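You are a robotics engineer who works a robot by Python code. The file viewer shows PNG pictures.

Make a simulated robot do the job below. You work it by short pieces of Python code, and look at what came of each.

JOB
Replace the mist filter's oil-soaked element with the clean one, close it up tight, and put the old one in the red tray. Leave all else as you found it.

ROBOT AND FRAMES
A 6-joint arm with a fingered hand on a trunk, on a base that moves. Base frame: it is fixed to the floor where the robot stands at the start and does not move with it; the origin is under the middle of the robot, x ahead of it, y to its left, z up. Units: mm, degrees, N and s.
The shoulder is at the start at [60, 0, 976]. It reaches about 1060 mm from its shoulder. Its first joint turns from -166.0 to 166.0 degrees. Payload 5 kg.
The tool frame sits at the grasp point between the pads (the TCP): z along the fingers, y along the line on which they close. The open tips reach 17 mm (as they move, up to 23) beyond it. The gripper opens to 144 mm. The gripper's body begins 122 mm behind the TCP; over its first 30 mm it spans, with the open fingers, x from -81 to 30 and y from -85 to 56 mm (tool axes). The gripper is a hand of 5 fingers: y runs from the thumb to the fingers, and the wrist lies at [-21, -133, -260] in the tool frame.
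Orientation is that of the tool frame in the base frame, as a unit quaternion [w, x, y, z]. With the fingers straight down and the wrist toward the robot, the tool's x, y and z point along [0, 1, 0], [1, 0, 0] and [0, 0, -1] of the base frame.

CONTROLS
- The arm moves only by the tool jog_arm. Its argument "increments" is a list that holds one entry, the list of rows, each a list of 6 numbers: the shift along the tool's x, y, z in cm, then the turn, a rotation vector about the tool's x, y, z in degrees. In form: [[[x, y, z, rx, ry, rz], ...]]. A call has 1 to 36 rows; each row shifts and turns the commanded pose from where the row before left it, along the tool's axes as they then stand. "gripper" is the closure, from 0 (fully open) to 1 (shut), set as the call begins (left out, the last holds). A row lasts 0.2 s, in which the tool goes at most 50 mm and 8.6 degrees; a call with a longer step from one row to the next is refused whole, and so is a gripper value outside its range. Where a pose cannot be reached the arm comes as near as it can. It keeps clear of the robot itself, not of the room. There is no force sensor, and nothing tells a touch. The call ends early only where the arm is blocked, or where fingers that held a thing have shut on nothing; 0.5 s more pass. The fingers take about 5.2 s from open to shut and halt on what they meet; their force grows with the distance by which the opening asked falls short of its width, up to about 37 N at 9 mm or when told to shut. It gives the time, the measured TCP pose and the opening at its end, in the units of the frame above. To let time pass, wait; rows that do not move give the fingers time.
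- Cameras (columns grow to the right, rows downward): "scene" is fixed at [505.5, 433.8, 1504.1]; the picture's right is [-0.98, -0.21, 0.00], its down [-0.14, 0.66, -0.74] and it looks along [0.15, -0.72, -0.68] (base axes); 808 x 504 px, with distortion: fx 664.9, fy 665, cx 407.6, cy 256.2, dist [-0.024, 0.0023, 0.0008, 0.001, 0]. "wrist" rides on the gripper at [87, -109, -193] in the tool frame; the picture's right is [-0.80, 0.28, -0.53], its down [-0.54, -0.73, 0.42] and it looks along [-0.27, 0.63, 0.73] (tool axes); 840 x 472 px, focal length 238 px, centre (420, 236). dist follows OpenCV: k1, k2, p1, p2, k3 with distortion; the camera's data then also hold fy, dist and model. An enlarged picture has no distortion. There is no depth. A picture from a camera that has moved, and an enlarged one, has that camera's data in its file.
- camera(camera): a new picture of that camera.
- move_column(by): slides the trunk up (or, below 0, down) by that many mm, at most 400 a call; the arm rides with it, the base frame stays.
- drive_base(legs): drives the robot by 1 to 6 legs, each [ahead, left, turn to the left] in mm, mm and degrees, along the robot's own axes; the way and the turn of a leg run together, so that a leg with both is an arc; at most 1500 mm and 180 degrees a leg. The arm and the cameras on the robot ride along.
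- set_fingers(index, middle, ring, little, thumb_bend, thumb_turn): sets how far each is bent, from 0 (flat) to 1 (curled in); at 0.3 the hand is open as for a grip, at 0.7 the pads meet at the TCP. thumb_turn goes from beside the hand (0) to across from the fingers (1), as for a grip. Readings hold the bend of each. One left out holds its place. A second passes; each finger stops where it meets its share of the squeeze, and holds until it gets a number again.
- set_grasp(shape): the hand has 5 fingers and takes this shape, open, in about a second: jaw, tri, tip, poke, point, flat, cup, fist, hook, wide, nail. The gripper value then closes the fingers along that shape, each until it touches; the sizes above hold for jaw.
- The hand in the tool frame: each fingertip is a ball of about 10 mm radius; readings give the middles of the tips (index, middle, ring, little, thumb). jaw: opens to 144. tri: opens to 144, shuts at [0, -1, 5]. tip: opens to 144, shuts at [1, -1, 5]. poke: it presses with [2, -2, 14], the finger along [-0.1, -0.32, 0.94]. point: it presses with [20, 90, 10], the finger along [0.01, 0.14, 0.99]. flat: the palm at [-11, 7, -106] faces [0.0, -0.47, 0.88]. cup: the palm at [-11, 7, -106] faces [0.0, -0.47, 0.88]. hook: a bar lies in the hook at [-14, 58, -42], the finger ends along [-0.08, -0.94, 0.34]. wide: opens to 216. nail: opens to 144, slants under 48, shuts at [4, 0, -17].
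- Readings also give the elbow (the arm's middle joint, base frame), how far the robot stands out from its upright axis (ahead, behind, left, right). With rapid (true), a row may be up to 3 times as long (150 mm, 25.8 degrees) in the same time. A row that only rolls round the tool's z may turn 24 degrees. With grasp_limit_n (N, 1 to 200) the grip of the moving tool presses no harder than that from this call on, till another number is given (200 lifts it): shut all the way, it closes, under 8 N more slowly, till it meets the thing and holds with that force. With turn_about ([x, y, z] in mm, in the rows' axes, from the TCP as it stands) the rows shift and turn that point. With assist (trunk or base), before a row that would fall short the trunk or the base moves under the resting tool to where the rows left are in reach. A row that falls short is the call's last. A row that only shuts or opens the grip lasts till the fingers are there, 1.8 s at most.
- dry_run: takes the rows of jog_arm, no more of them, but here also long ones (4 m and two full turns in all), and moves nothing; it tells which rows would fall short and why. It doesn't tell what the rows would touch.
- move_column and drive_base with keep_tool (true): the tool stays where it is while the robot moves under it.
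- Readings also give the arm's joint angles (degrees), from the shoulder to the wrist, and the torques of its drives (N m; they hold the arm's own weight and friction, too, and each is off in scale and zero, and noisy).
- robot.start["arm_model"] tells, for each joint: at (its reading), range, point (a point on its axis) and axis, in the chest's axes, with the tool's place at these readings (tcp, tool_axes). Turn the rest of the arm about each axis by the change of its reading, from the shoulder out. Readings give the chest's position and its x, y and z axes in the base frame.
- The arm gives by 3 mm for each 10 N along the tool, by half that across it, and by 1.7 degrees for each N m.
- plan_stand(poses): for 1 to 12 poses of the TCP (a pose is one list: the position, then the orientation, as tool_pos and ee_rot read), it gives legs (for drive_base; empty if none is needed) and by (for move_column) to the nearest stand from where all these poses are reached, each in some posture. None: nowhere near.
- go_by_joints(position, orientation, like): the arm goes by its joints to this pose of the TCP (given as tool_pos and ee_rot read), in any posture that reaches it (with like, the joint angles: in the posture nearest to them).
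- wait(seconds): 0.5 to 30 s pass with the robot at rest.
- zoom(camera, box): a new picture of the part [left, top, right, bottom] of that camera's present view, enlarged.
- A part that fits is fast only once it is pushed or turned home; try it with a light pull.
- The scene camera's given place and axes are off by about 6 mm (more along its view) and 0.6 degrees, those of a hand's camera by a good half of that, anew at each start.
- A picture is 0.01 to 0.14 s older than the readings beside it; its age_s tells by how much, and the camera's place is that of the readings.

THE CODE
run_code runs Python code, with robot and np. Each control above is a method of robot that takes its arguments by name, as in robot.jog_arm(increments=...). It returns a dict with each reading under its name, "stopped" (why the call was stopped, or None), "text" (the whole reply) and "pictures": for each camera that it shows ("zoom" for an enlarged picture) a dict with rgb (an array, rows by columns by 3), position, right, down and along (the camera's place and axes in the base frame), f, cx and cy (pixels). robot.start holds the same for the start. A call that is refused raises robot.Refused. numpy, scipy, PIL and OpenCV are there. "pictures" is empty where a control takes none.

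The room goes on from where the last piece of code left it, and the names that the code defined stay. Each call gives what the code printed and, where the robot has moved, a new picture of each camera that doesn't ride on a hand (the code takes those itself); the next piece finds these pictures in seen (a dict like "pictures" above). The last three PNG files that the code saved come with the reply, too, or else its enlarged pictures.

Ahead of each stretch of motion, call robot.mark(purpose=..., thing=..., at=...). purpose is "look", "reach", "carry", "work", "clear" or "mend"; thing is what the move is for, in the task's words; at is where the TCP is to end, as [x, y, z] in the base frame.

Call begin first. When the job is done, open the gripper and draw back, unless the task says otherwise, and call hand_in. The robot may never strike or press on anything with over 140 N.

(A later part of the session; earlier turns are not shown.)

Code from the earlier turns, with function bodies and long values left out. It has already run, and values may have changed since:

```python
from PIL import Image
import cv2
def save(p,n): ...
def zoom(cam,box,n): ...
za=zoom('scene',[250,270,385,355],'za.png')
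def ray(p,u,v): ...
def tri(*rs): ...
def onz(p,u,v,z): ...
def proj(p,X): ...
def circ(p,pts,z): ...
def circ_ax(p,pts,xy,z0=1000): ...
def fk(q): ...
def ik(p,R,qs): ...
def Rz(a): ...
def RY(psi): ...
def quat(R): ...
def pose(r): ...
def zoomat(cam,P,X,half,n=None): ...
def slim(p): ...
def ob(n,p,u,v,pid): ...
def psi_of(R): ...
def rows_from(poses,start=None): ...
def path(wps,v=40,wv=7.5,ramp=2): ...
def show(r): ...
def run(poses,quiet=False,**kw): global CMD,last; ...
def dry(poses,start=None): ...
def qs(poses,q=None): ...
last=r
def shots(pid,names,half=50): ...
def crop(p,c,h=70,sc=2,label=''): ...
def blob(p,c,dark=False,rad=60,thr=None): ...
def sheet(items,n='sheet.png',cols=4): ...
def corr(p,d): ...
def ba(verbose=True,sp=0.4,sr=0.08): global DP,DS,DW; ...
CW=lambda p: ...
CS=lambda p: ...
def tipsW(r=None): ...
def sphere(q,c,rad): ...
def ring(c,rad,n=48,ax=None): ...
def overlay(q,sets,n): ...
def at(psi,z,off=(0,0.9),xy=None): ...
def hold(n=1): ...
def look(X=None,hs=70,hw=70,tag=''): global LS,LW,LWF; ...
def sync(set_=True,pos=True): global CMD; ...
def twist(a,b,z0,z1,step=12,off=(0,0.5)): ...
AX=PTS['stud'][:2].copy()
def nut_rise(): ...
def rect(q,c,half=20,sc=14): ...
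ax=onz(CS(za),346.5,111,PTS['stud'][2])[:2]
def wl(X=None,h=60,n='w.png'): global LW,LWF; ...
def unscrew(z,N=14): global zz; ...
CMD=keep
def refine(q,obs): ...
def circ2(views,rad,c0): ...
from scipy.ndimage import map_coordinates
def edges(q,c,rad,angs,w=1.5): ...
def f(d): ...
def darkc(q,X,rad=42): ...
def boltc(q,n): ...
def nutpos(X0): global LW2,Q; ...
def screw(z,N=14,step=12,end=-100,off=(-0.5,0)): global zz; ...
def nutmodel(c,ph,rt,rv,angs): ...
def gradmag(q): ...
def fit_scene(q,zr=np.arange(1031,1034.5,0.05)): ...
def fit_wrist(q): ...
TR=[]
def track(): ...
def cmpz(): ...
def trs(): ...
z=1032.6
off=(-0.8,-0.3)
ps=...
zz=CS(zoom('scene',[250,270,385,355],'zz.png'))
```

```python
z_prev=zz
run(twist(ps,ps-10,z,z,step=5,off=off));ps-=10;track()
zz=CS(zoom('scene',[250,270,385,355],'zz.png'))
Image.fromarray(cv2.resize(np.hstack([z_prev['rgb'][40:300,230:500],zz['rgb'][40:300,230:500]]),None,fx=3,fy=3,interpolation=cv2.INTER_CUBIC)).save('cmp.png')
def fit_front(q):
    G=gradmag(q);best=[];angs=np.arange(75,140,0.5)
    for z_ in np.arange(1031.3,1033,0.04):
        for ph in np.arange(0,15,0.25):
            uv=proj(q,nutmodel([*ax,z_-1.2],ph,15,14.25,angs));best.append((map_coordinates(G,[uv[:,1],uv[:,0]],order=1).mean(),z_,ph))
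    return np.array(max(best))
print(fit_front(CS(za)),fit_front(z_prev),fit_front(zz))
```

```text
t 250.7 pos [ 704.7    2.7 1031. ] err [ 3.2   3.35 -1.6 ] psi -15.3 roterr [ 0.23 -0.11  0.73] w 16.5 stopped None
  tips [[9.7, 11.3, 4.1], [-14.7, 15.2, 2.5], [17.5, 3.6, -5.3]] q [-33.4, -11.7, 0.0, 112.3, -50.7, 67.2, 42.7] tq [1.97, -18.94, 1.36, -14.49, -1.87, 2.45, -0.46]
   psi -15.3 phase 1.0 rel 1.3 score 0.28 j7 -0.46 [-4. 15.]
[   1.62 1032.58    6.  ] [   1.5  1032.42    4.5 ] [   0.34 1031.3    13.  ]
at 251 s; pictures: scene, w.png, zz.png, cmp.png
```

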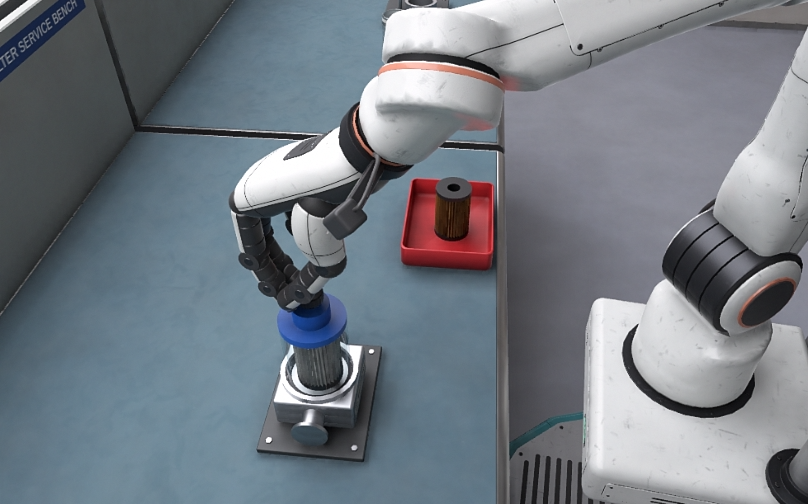

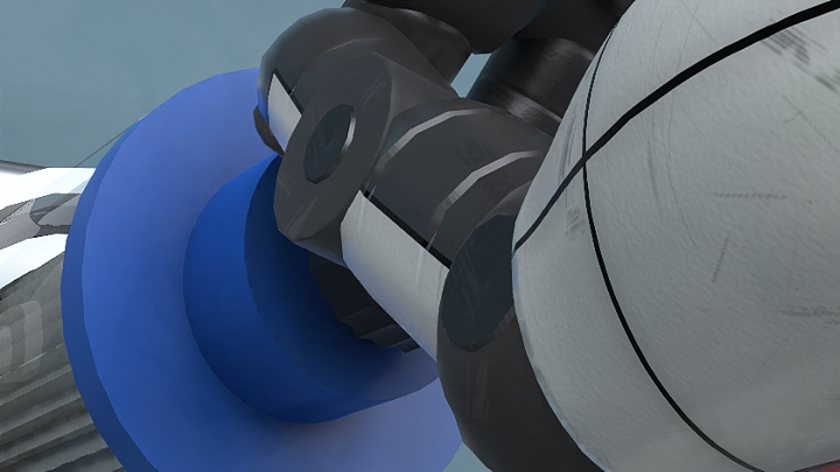

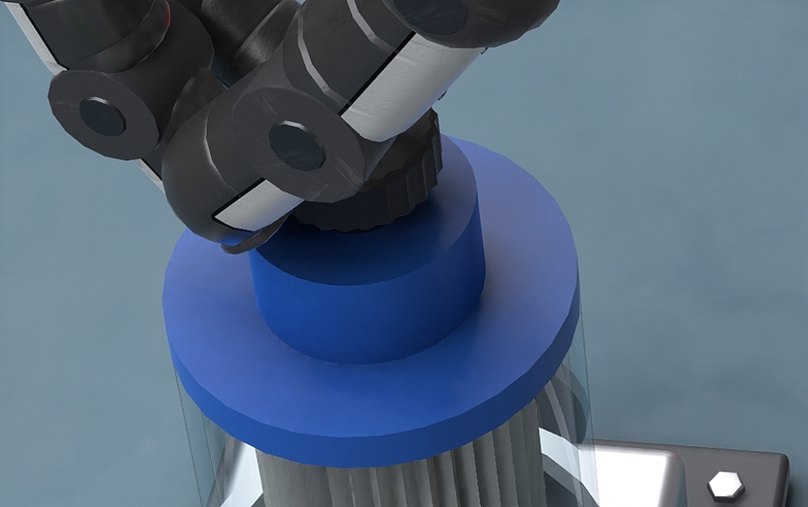

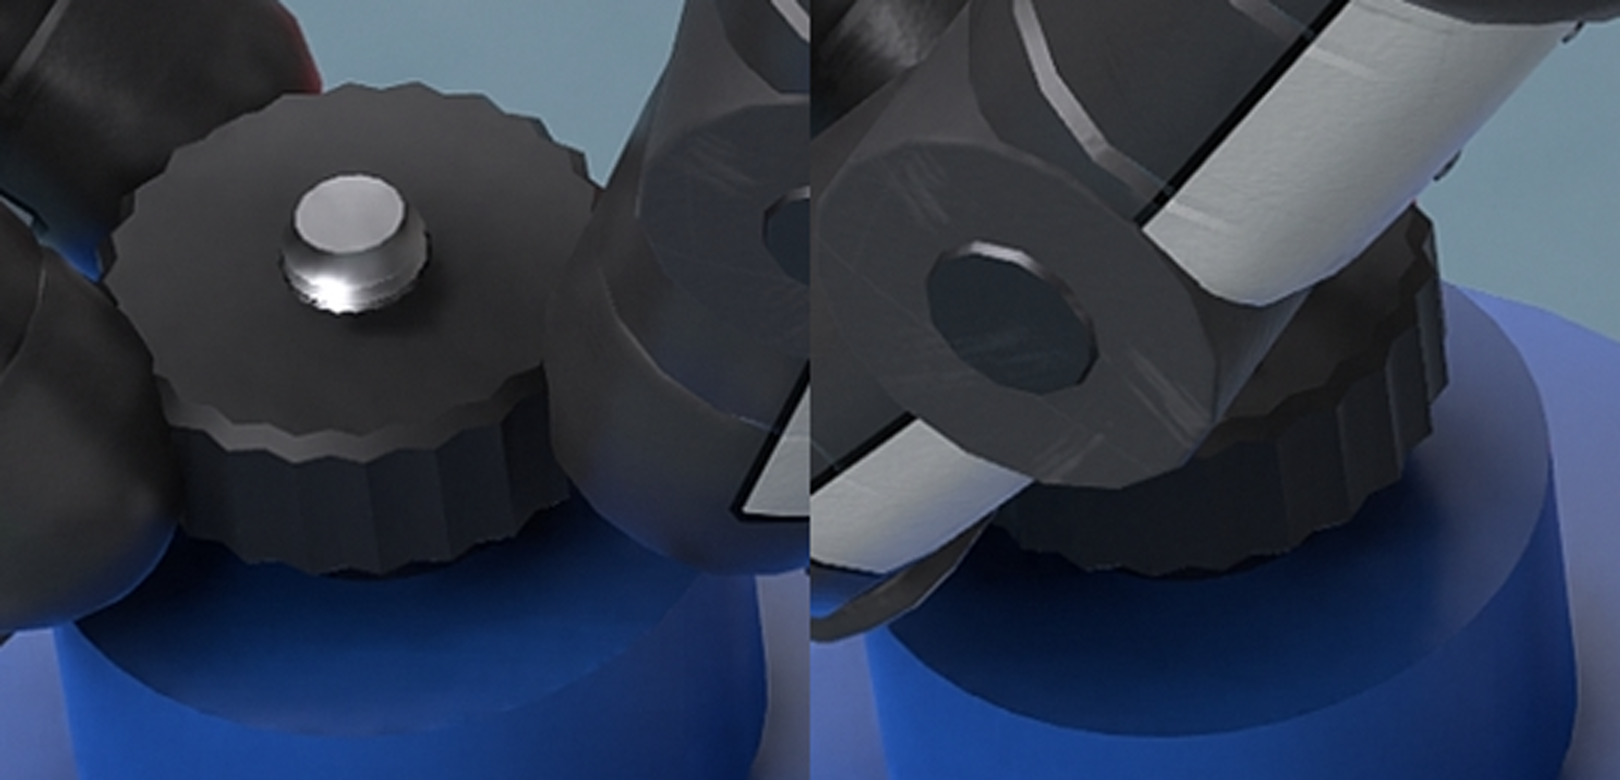

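```python
robot.mark(purpose='mend',thing='thumb slipped off the knurled nut',at=list(at(-16,1046)))
p0=CMD[0].copy()
run([(p0+[0,0,h],CMD[1]) for h in (0.5,2,5,9,12,13.5,14)],gripper=0.68)
zz=CS(zoom('scene',[250,270,385,355],'zz.png'));cmpz();wl()
print(fit_front(CS(za)),fit_front(z_prev),fit_front(zz))
```

```text
t 253.7 pos [ 700.7    1.2 1045.8] err [-0.8   1.85 -0.8 ] psi -15.8 roterr [-0.05  0.25  0.15] w 47.5 stopped None
  tips [[12.2, 32.7, 4.4], [-12.2, 32.5, 5.4], [0.8, -34.6, 4.2]] q [-33.6, -12.0, 0.0, 110.5, -51.0, 69.9, 41.0] tq [2.16, -14.81, 1.21, -16.56, -2.47, -2.41, -0.07]
[   1.62 1032.58    6.  ] [   1.5  1032.42    4.5 ] [   1.46 1032.5    11.5 ]
at 254 s; pictures: scene, zz.png, cmp.png, w.png
```

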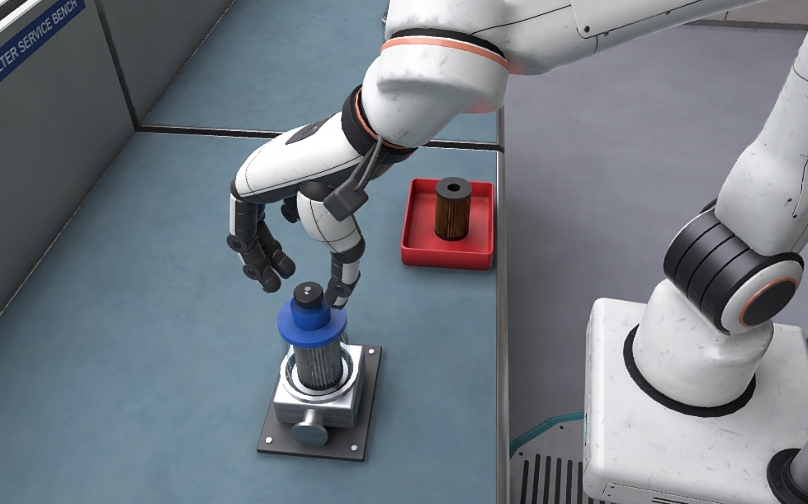

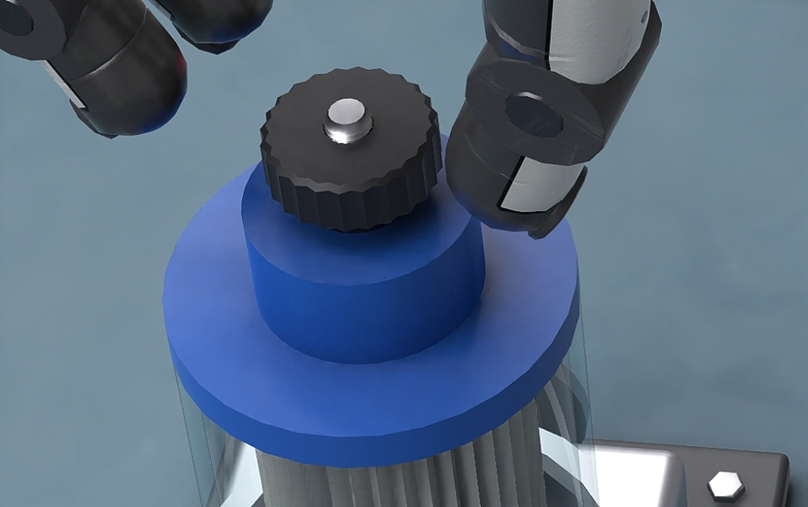

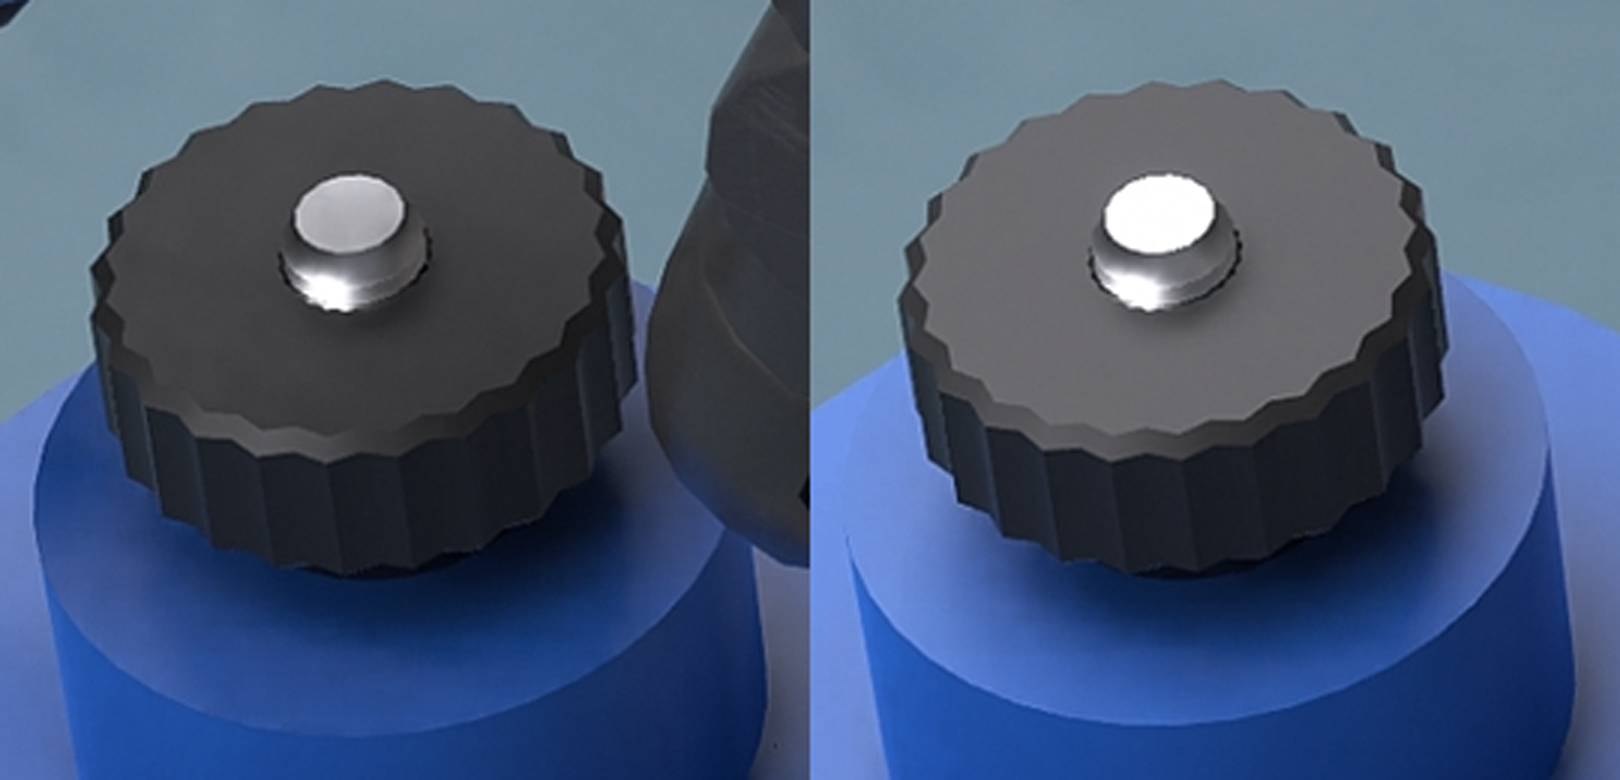

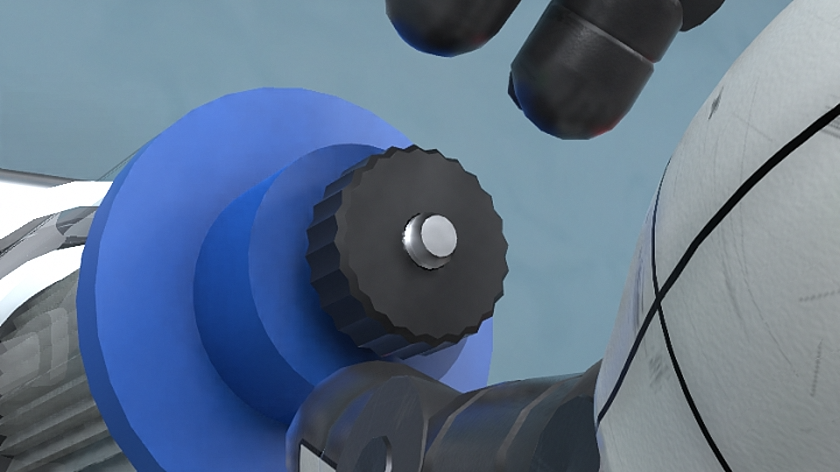

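```python
CMD[0]=CMD[0]+[-0.8,1.5,-0.5];z=1031.5;off=(-0.8,-0.5)
robot.mark(purpose='work',thing='tighten the knurled nut',at=list(at(0,z)))
run(path([(at(32,z,off),32)],wv=8,ramp=1),gripper=0.74)
run(hold(),gripper=1)
def st():
    global zz
    zz=CS(zoom('scene',[250,270,385,355],'zz.png'));b=fit_front(zz);print('   scene fit',b);return b
ps=32;b0=st();track()
for k in range(3):
    run(twist(ps,ps-10,z,z,step=7,off=off));ps-=10;b=st();track()
    d=(b0[2]-b[2]+2.5)%15-2.5;print('   nut turned',d);b0=b
    if (k>0 and d<2.5) or abs(last['fingertips'][4][0])>7: break
cmpz()
```

```text
t 255.7 pos [ 701.2    0.2 1032.8] err [0.21 0.6  1.3 ] psi 32.3 roterr [-0.2   0.11  0.26] w 37.6 stopped None
  tips [[12.9, 27.8, 5.1], [-11.9, 29.0, 5.1], [-0.4, -29.8, 4.1]] q [-16.7, -14.1, 0.0, 114.3, -0.6, 52.3, -36.0] tq [2.32, -13.87, 1.37, -17.44, 0.84, -2.28, -0.01]
t 257.4 pos [ 700.8   -0.1 1032.4] err [-0.19  0.3   0.9 ] psi 32.2 roterr [0.11 0.2  0.2 ] w 19.2 stopped None
  tips [[12.0, 17.1, 5.0], [-12.8, 16.4, 5.9], [-0.3, -23.7, 3.9]] q [-16.7, -14.1, 0.0, 114.4, -0.5, 52.2, -35.8] tq [2.27, -14.7, 1.17, -17.09, 0.8, -2.56, -0.09]
   scene fit [   1.46 1032.42   11.5 ]
   psi 32.2 phase 13.0 rel 10.8 score 0.41 j7 -0.09 [-12.   8.]
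t 258.7 pos [ 700.7    0.5 1032.4] err [-0.45  0.91  0.9 ] psi 22.3 roterr [0.22 0.13 0.27] w 16.9 stopped None
  tips [[11.9, 14.9, 4.2], [-11.4, 16.6, 4.5], [-2.9, -23.9, 4.4]] q [-20.1, -15.4, 0.0, 115.6, -10.7, 49.9, -16.6] tq [3.0, -13.72, 1.32, -17.04, -0.75, -3.51, -0.02]
   scene fit [   1.55 1032.42   11.25]
   psi 22.3 phase 12.0 rel 4.7 score 0.42 j7 -0.02 [4. 6.]
   nut turned 0.25
t 260.0 pos [ 700.2    1.6 1032.9] err [-1.11  2.05  1.4 ] psi 12.6 roterr [ 0.09 -0.07  0.59] w 15.5 stopped None
  tips [[12.4, 14.0, 4.7], [-10.4, 16.8, 5.5], [-5.8, -22.9, 3.8]] q [-24.0, -15.8, 0.0, 115.9, -23.2, 50.9, 2.9] tq [3.08, -12.8, 1.46, -16.61, -1.45, -2.66, 0.12]
   scene fit [   1.59 1032.42   11.25]
   psi 12.6 phase 10.0 rel 12.4 score 0.38 j7 0.12 [-3. 16.]
   nut turned 0.0
at 260 s; pictures: scene, zz.png, w.png, cmp.png
```

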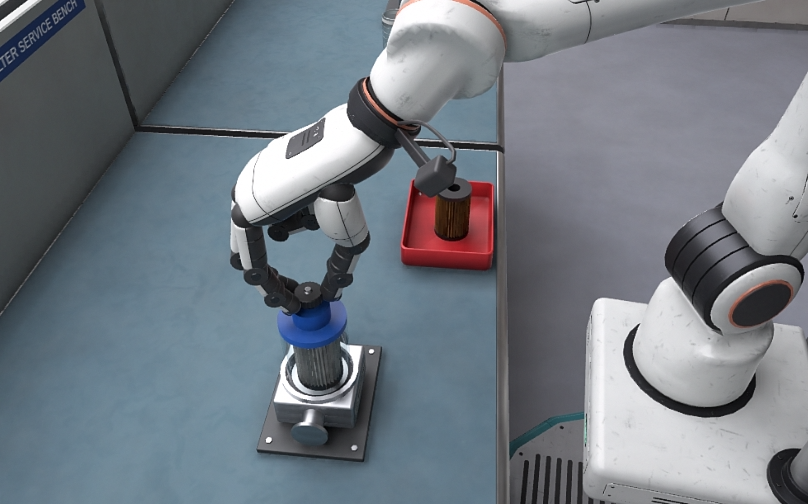

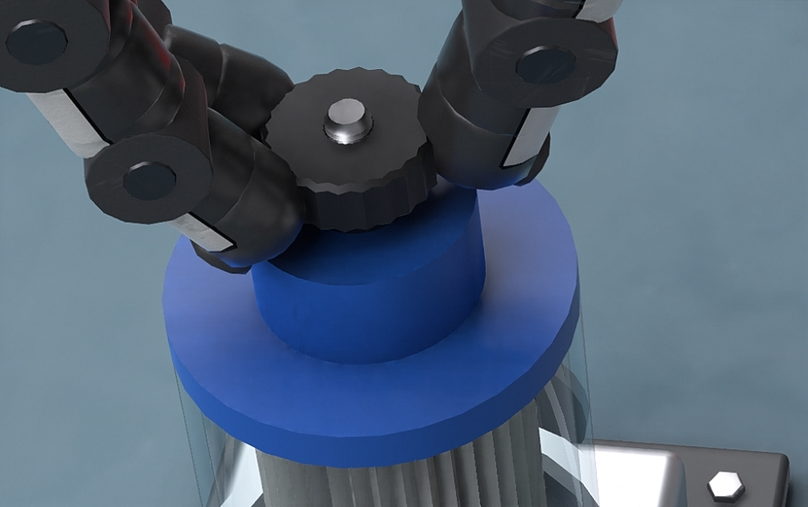

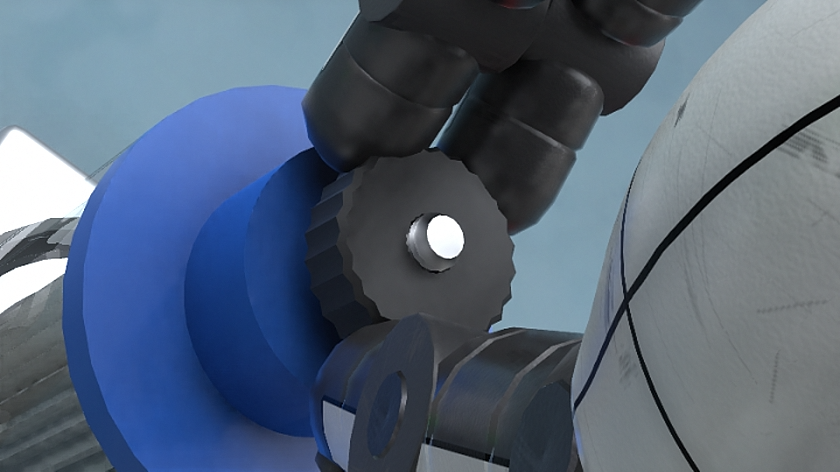

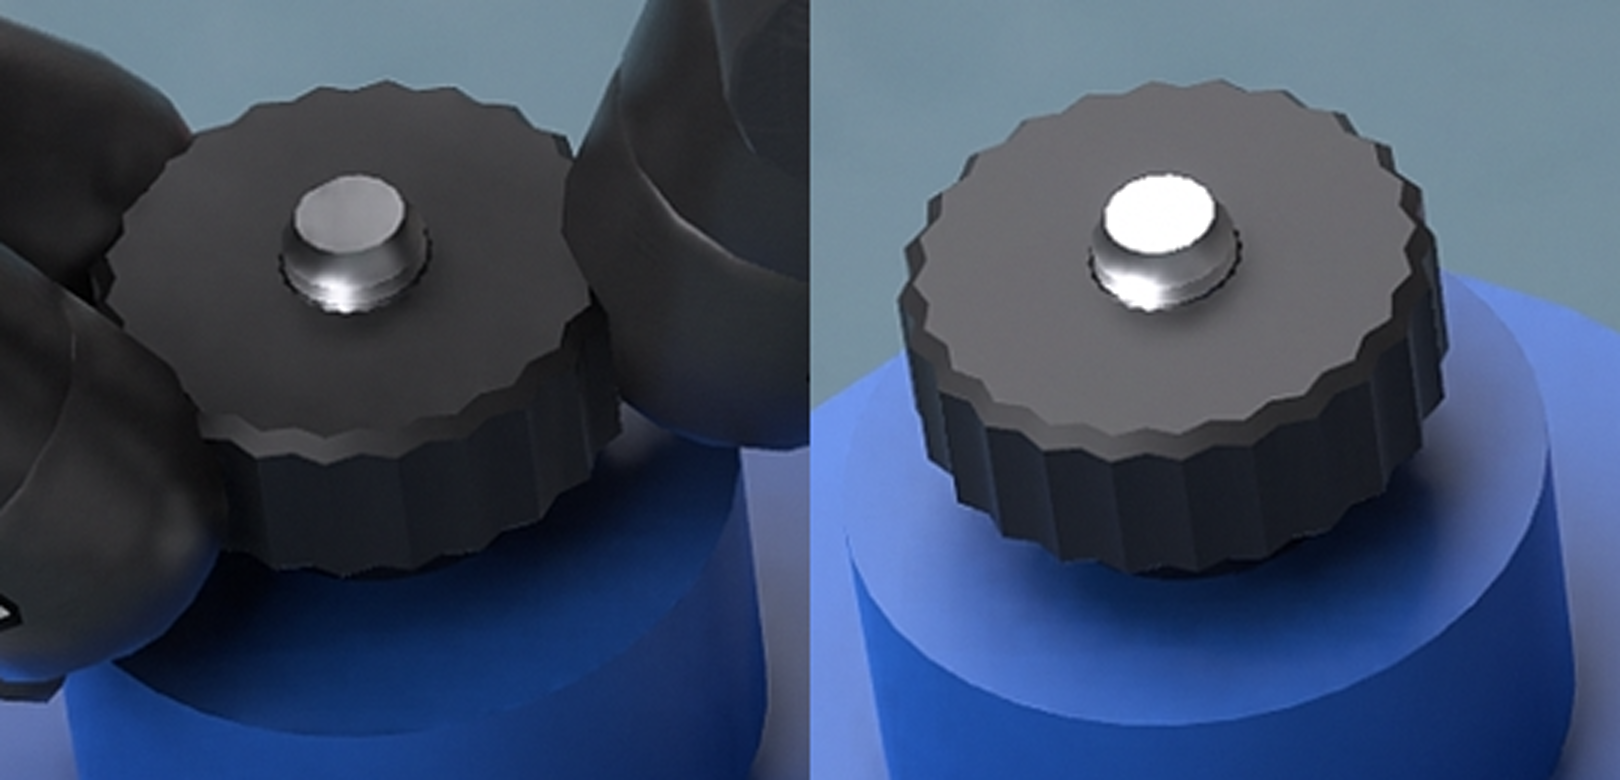

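```python
robot.mark(purpose='clear',thing='mist filter',at=[660,-130,1170])
run(hold(),gripper=0.68)
pp=path([([AX[0],AX[1],1075],12),([665,-130,1170],20)],ramp=2)
d=robot.dry_run(increments=[rows_from(pp)])['text'];print(d);assert 'every row' in d
run(pp,gripper=0)
if last['grip_width']<130: run(hold(),gripper=0)
zz=CS(zoom('scene',[250,270,385,355],'zz.png'));print(fit_front(CS(za)),fit_front(zz))
f1=zoom('scene',[230,265,410,475],'f1.png');f2=zoom('scene',[380,165,520,280],'f2.png')
```

```text
t 261.7 pos [ 701.8    0.9 1031.5] err [0.49 1.35 0.  ] psi 12.0 roterr [0.14 0.18 0.02] w 46.7 stopped None
  tips [[12.1, 33.3, 5.9], [-11.5, 34.3, 4.7], [-0.4, -34.0, 4.5]] q [-24.1, -15.7, 0.0, 115.8, -23.7, 51.2, 3.6] tq [1.91, -13.86, 1.37, -17.27, -0.66, -3.02, -0.05]
every row is in reach
fingertips at the last pose, as now bent (base frame): [[692.0, -107.0, 1164.0], [701.0, -129.0, 1165.0], [669.0, -166.0, 1249.0], [672.0, -182.0, 1258.0], [633.0, -141.0, 1166.0]]
t 263.9 pos [ 666.2 -129.7 1171.3] err [1.2 0.3 1.3] psi 19.8 roterr [ 0.13  0.19 -0.21] w 137.4 stopped None
  tips [[13.4, 81.2, 4.9], [-11.6, 81.9, 5.7], [0.0, -83.3, 2.7]] q [0.9, -22.9, 0.0, 102.1, -8.4, 78.3, -44.6] tq [1.56, -8.82, 1.33, -16.92, 1.21, -1.99, -0.02]
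[   1.62 1032.58    6.  ] [   1.61 1032.5    11.5 ]
at 265 s; pictures: scene, zz.png, f1.png, f2.png
```

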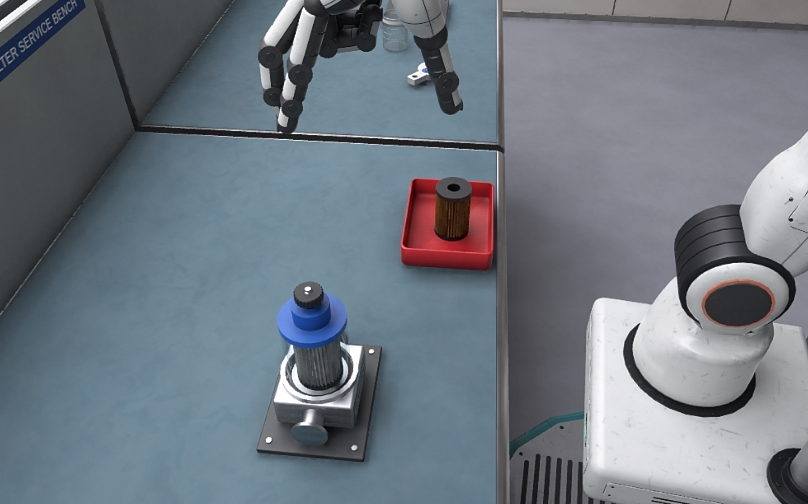

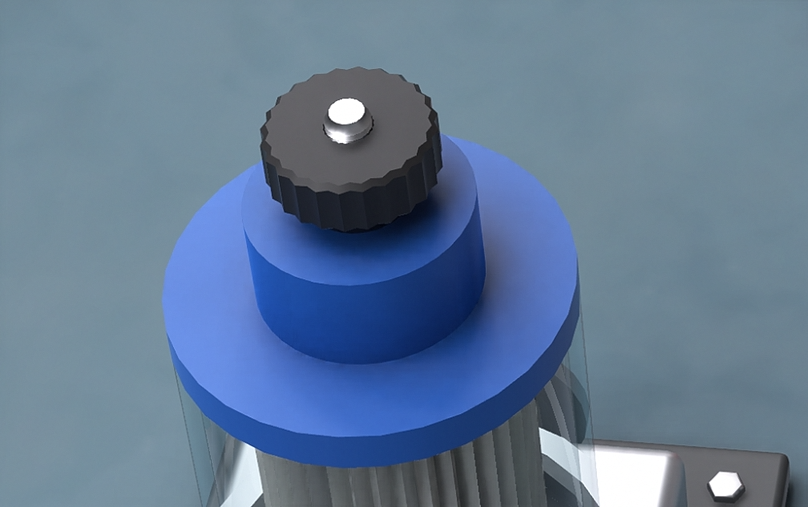

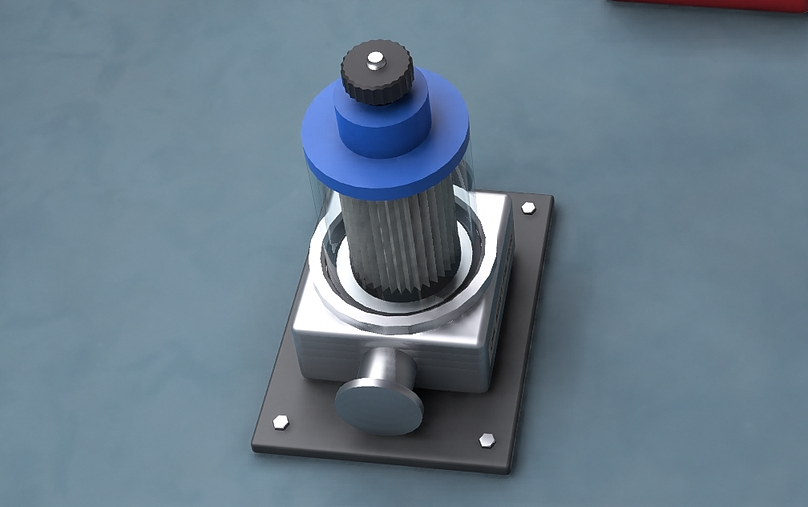

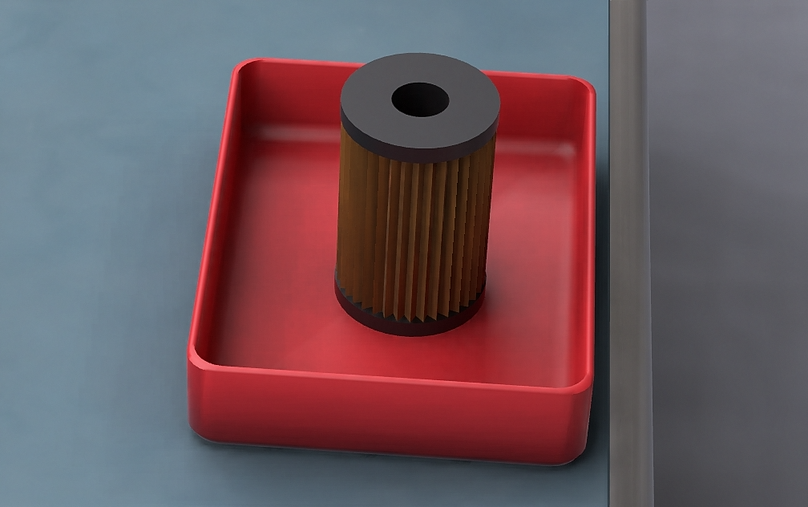

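Request:
hand_in()

```text
Handed in.
```

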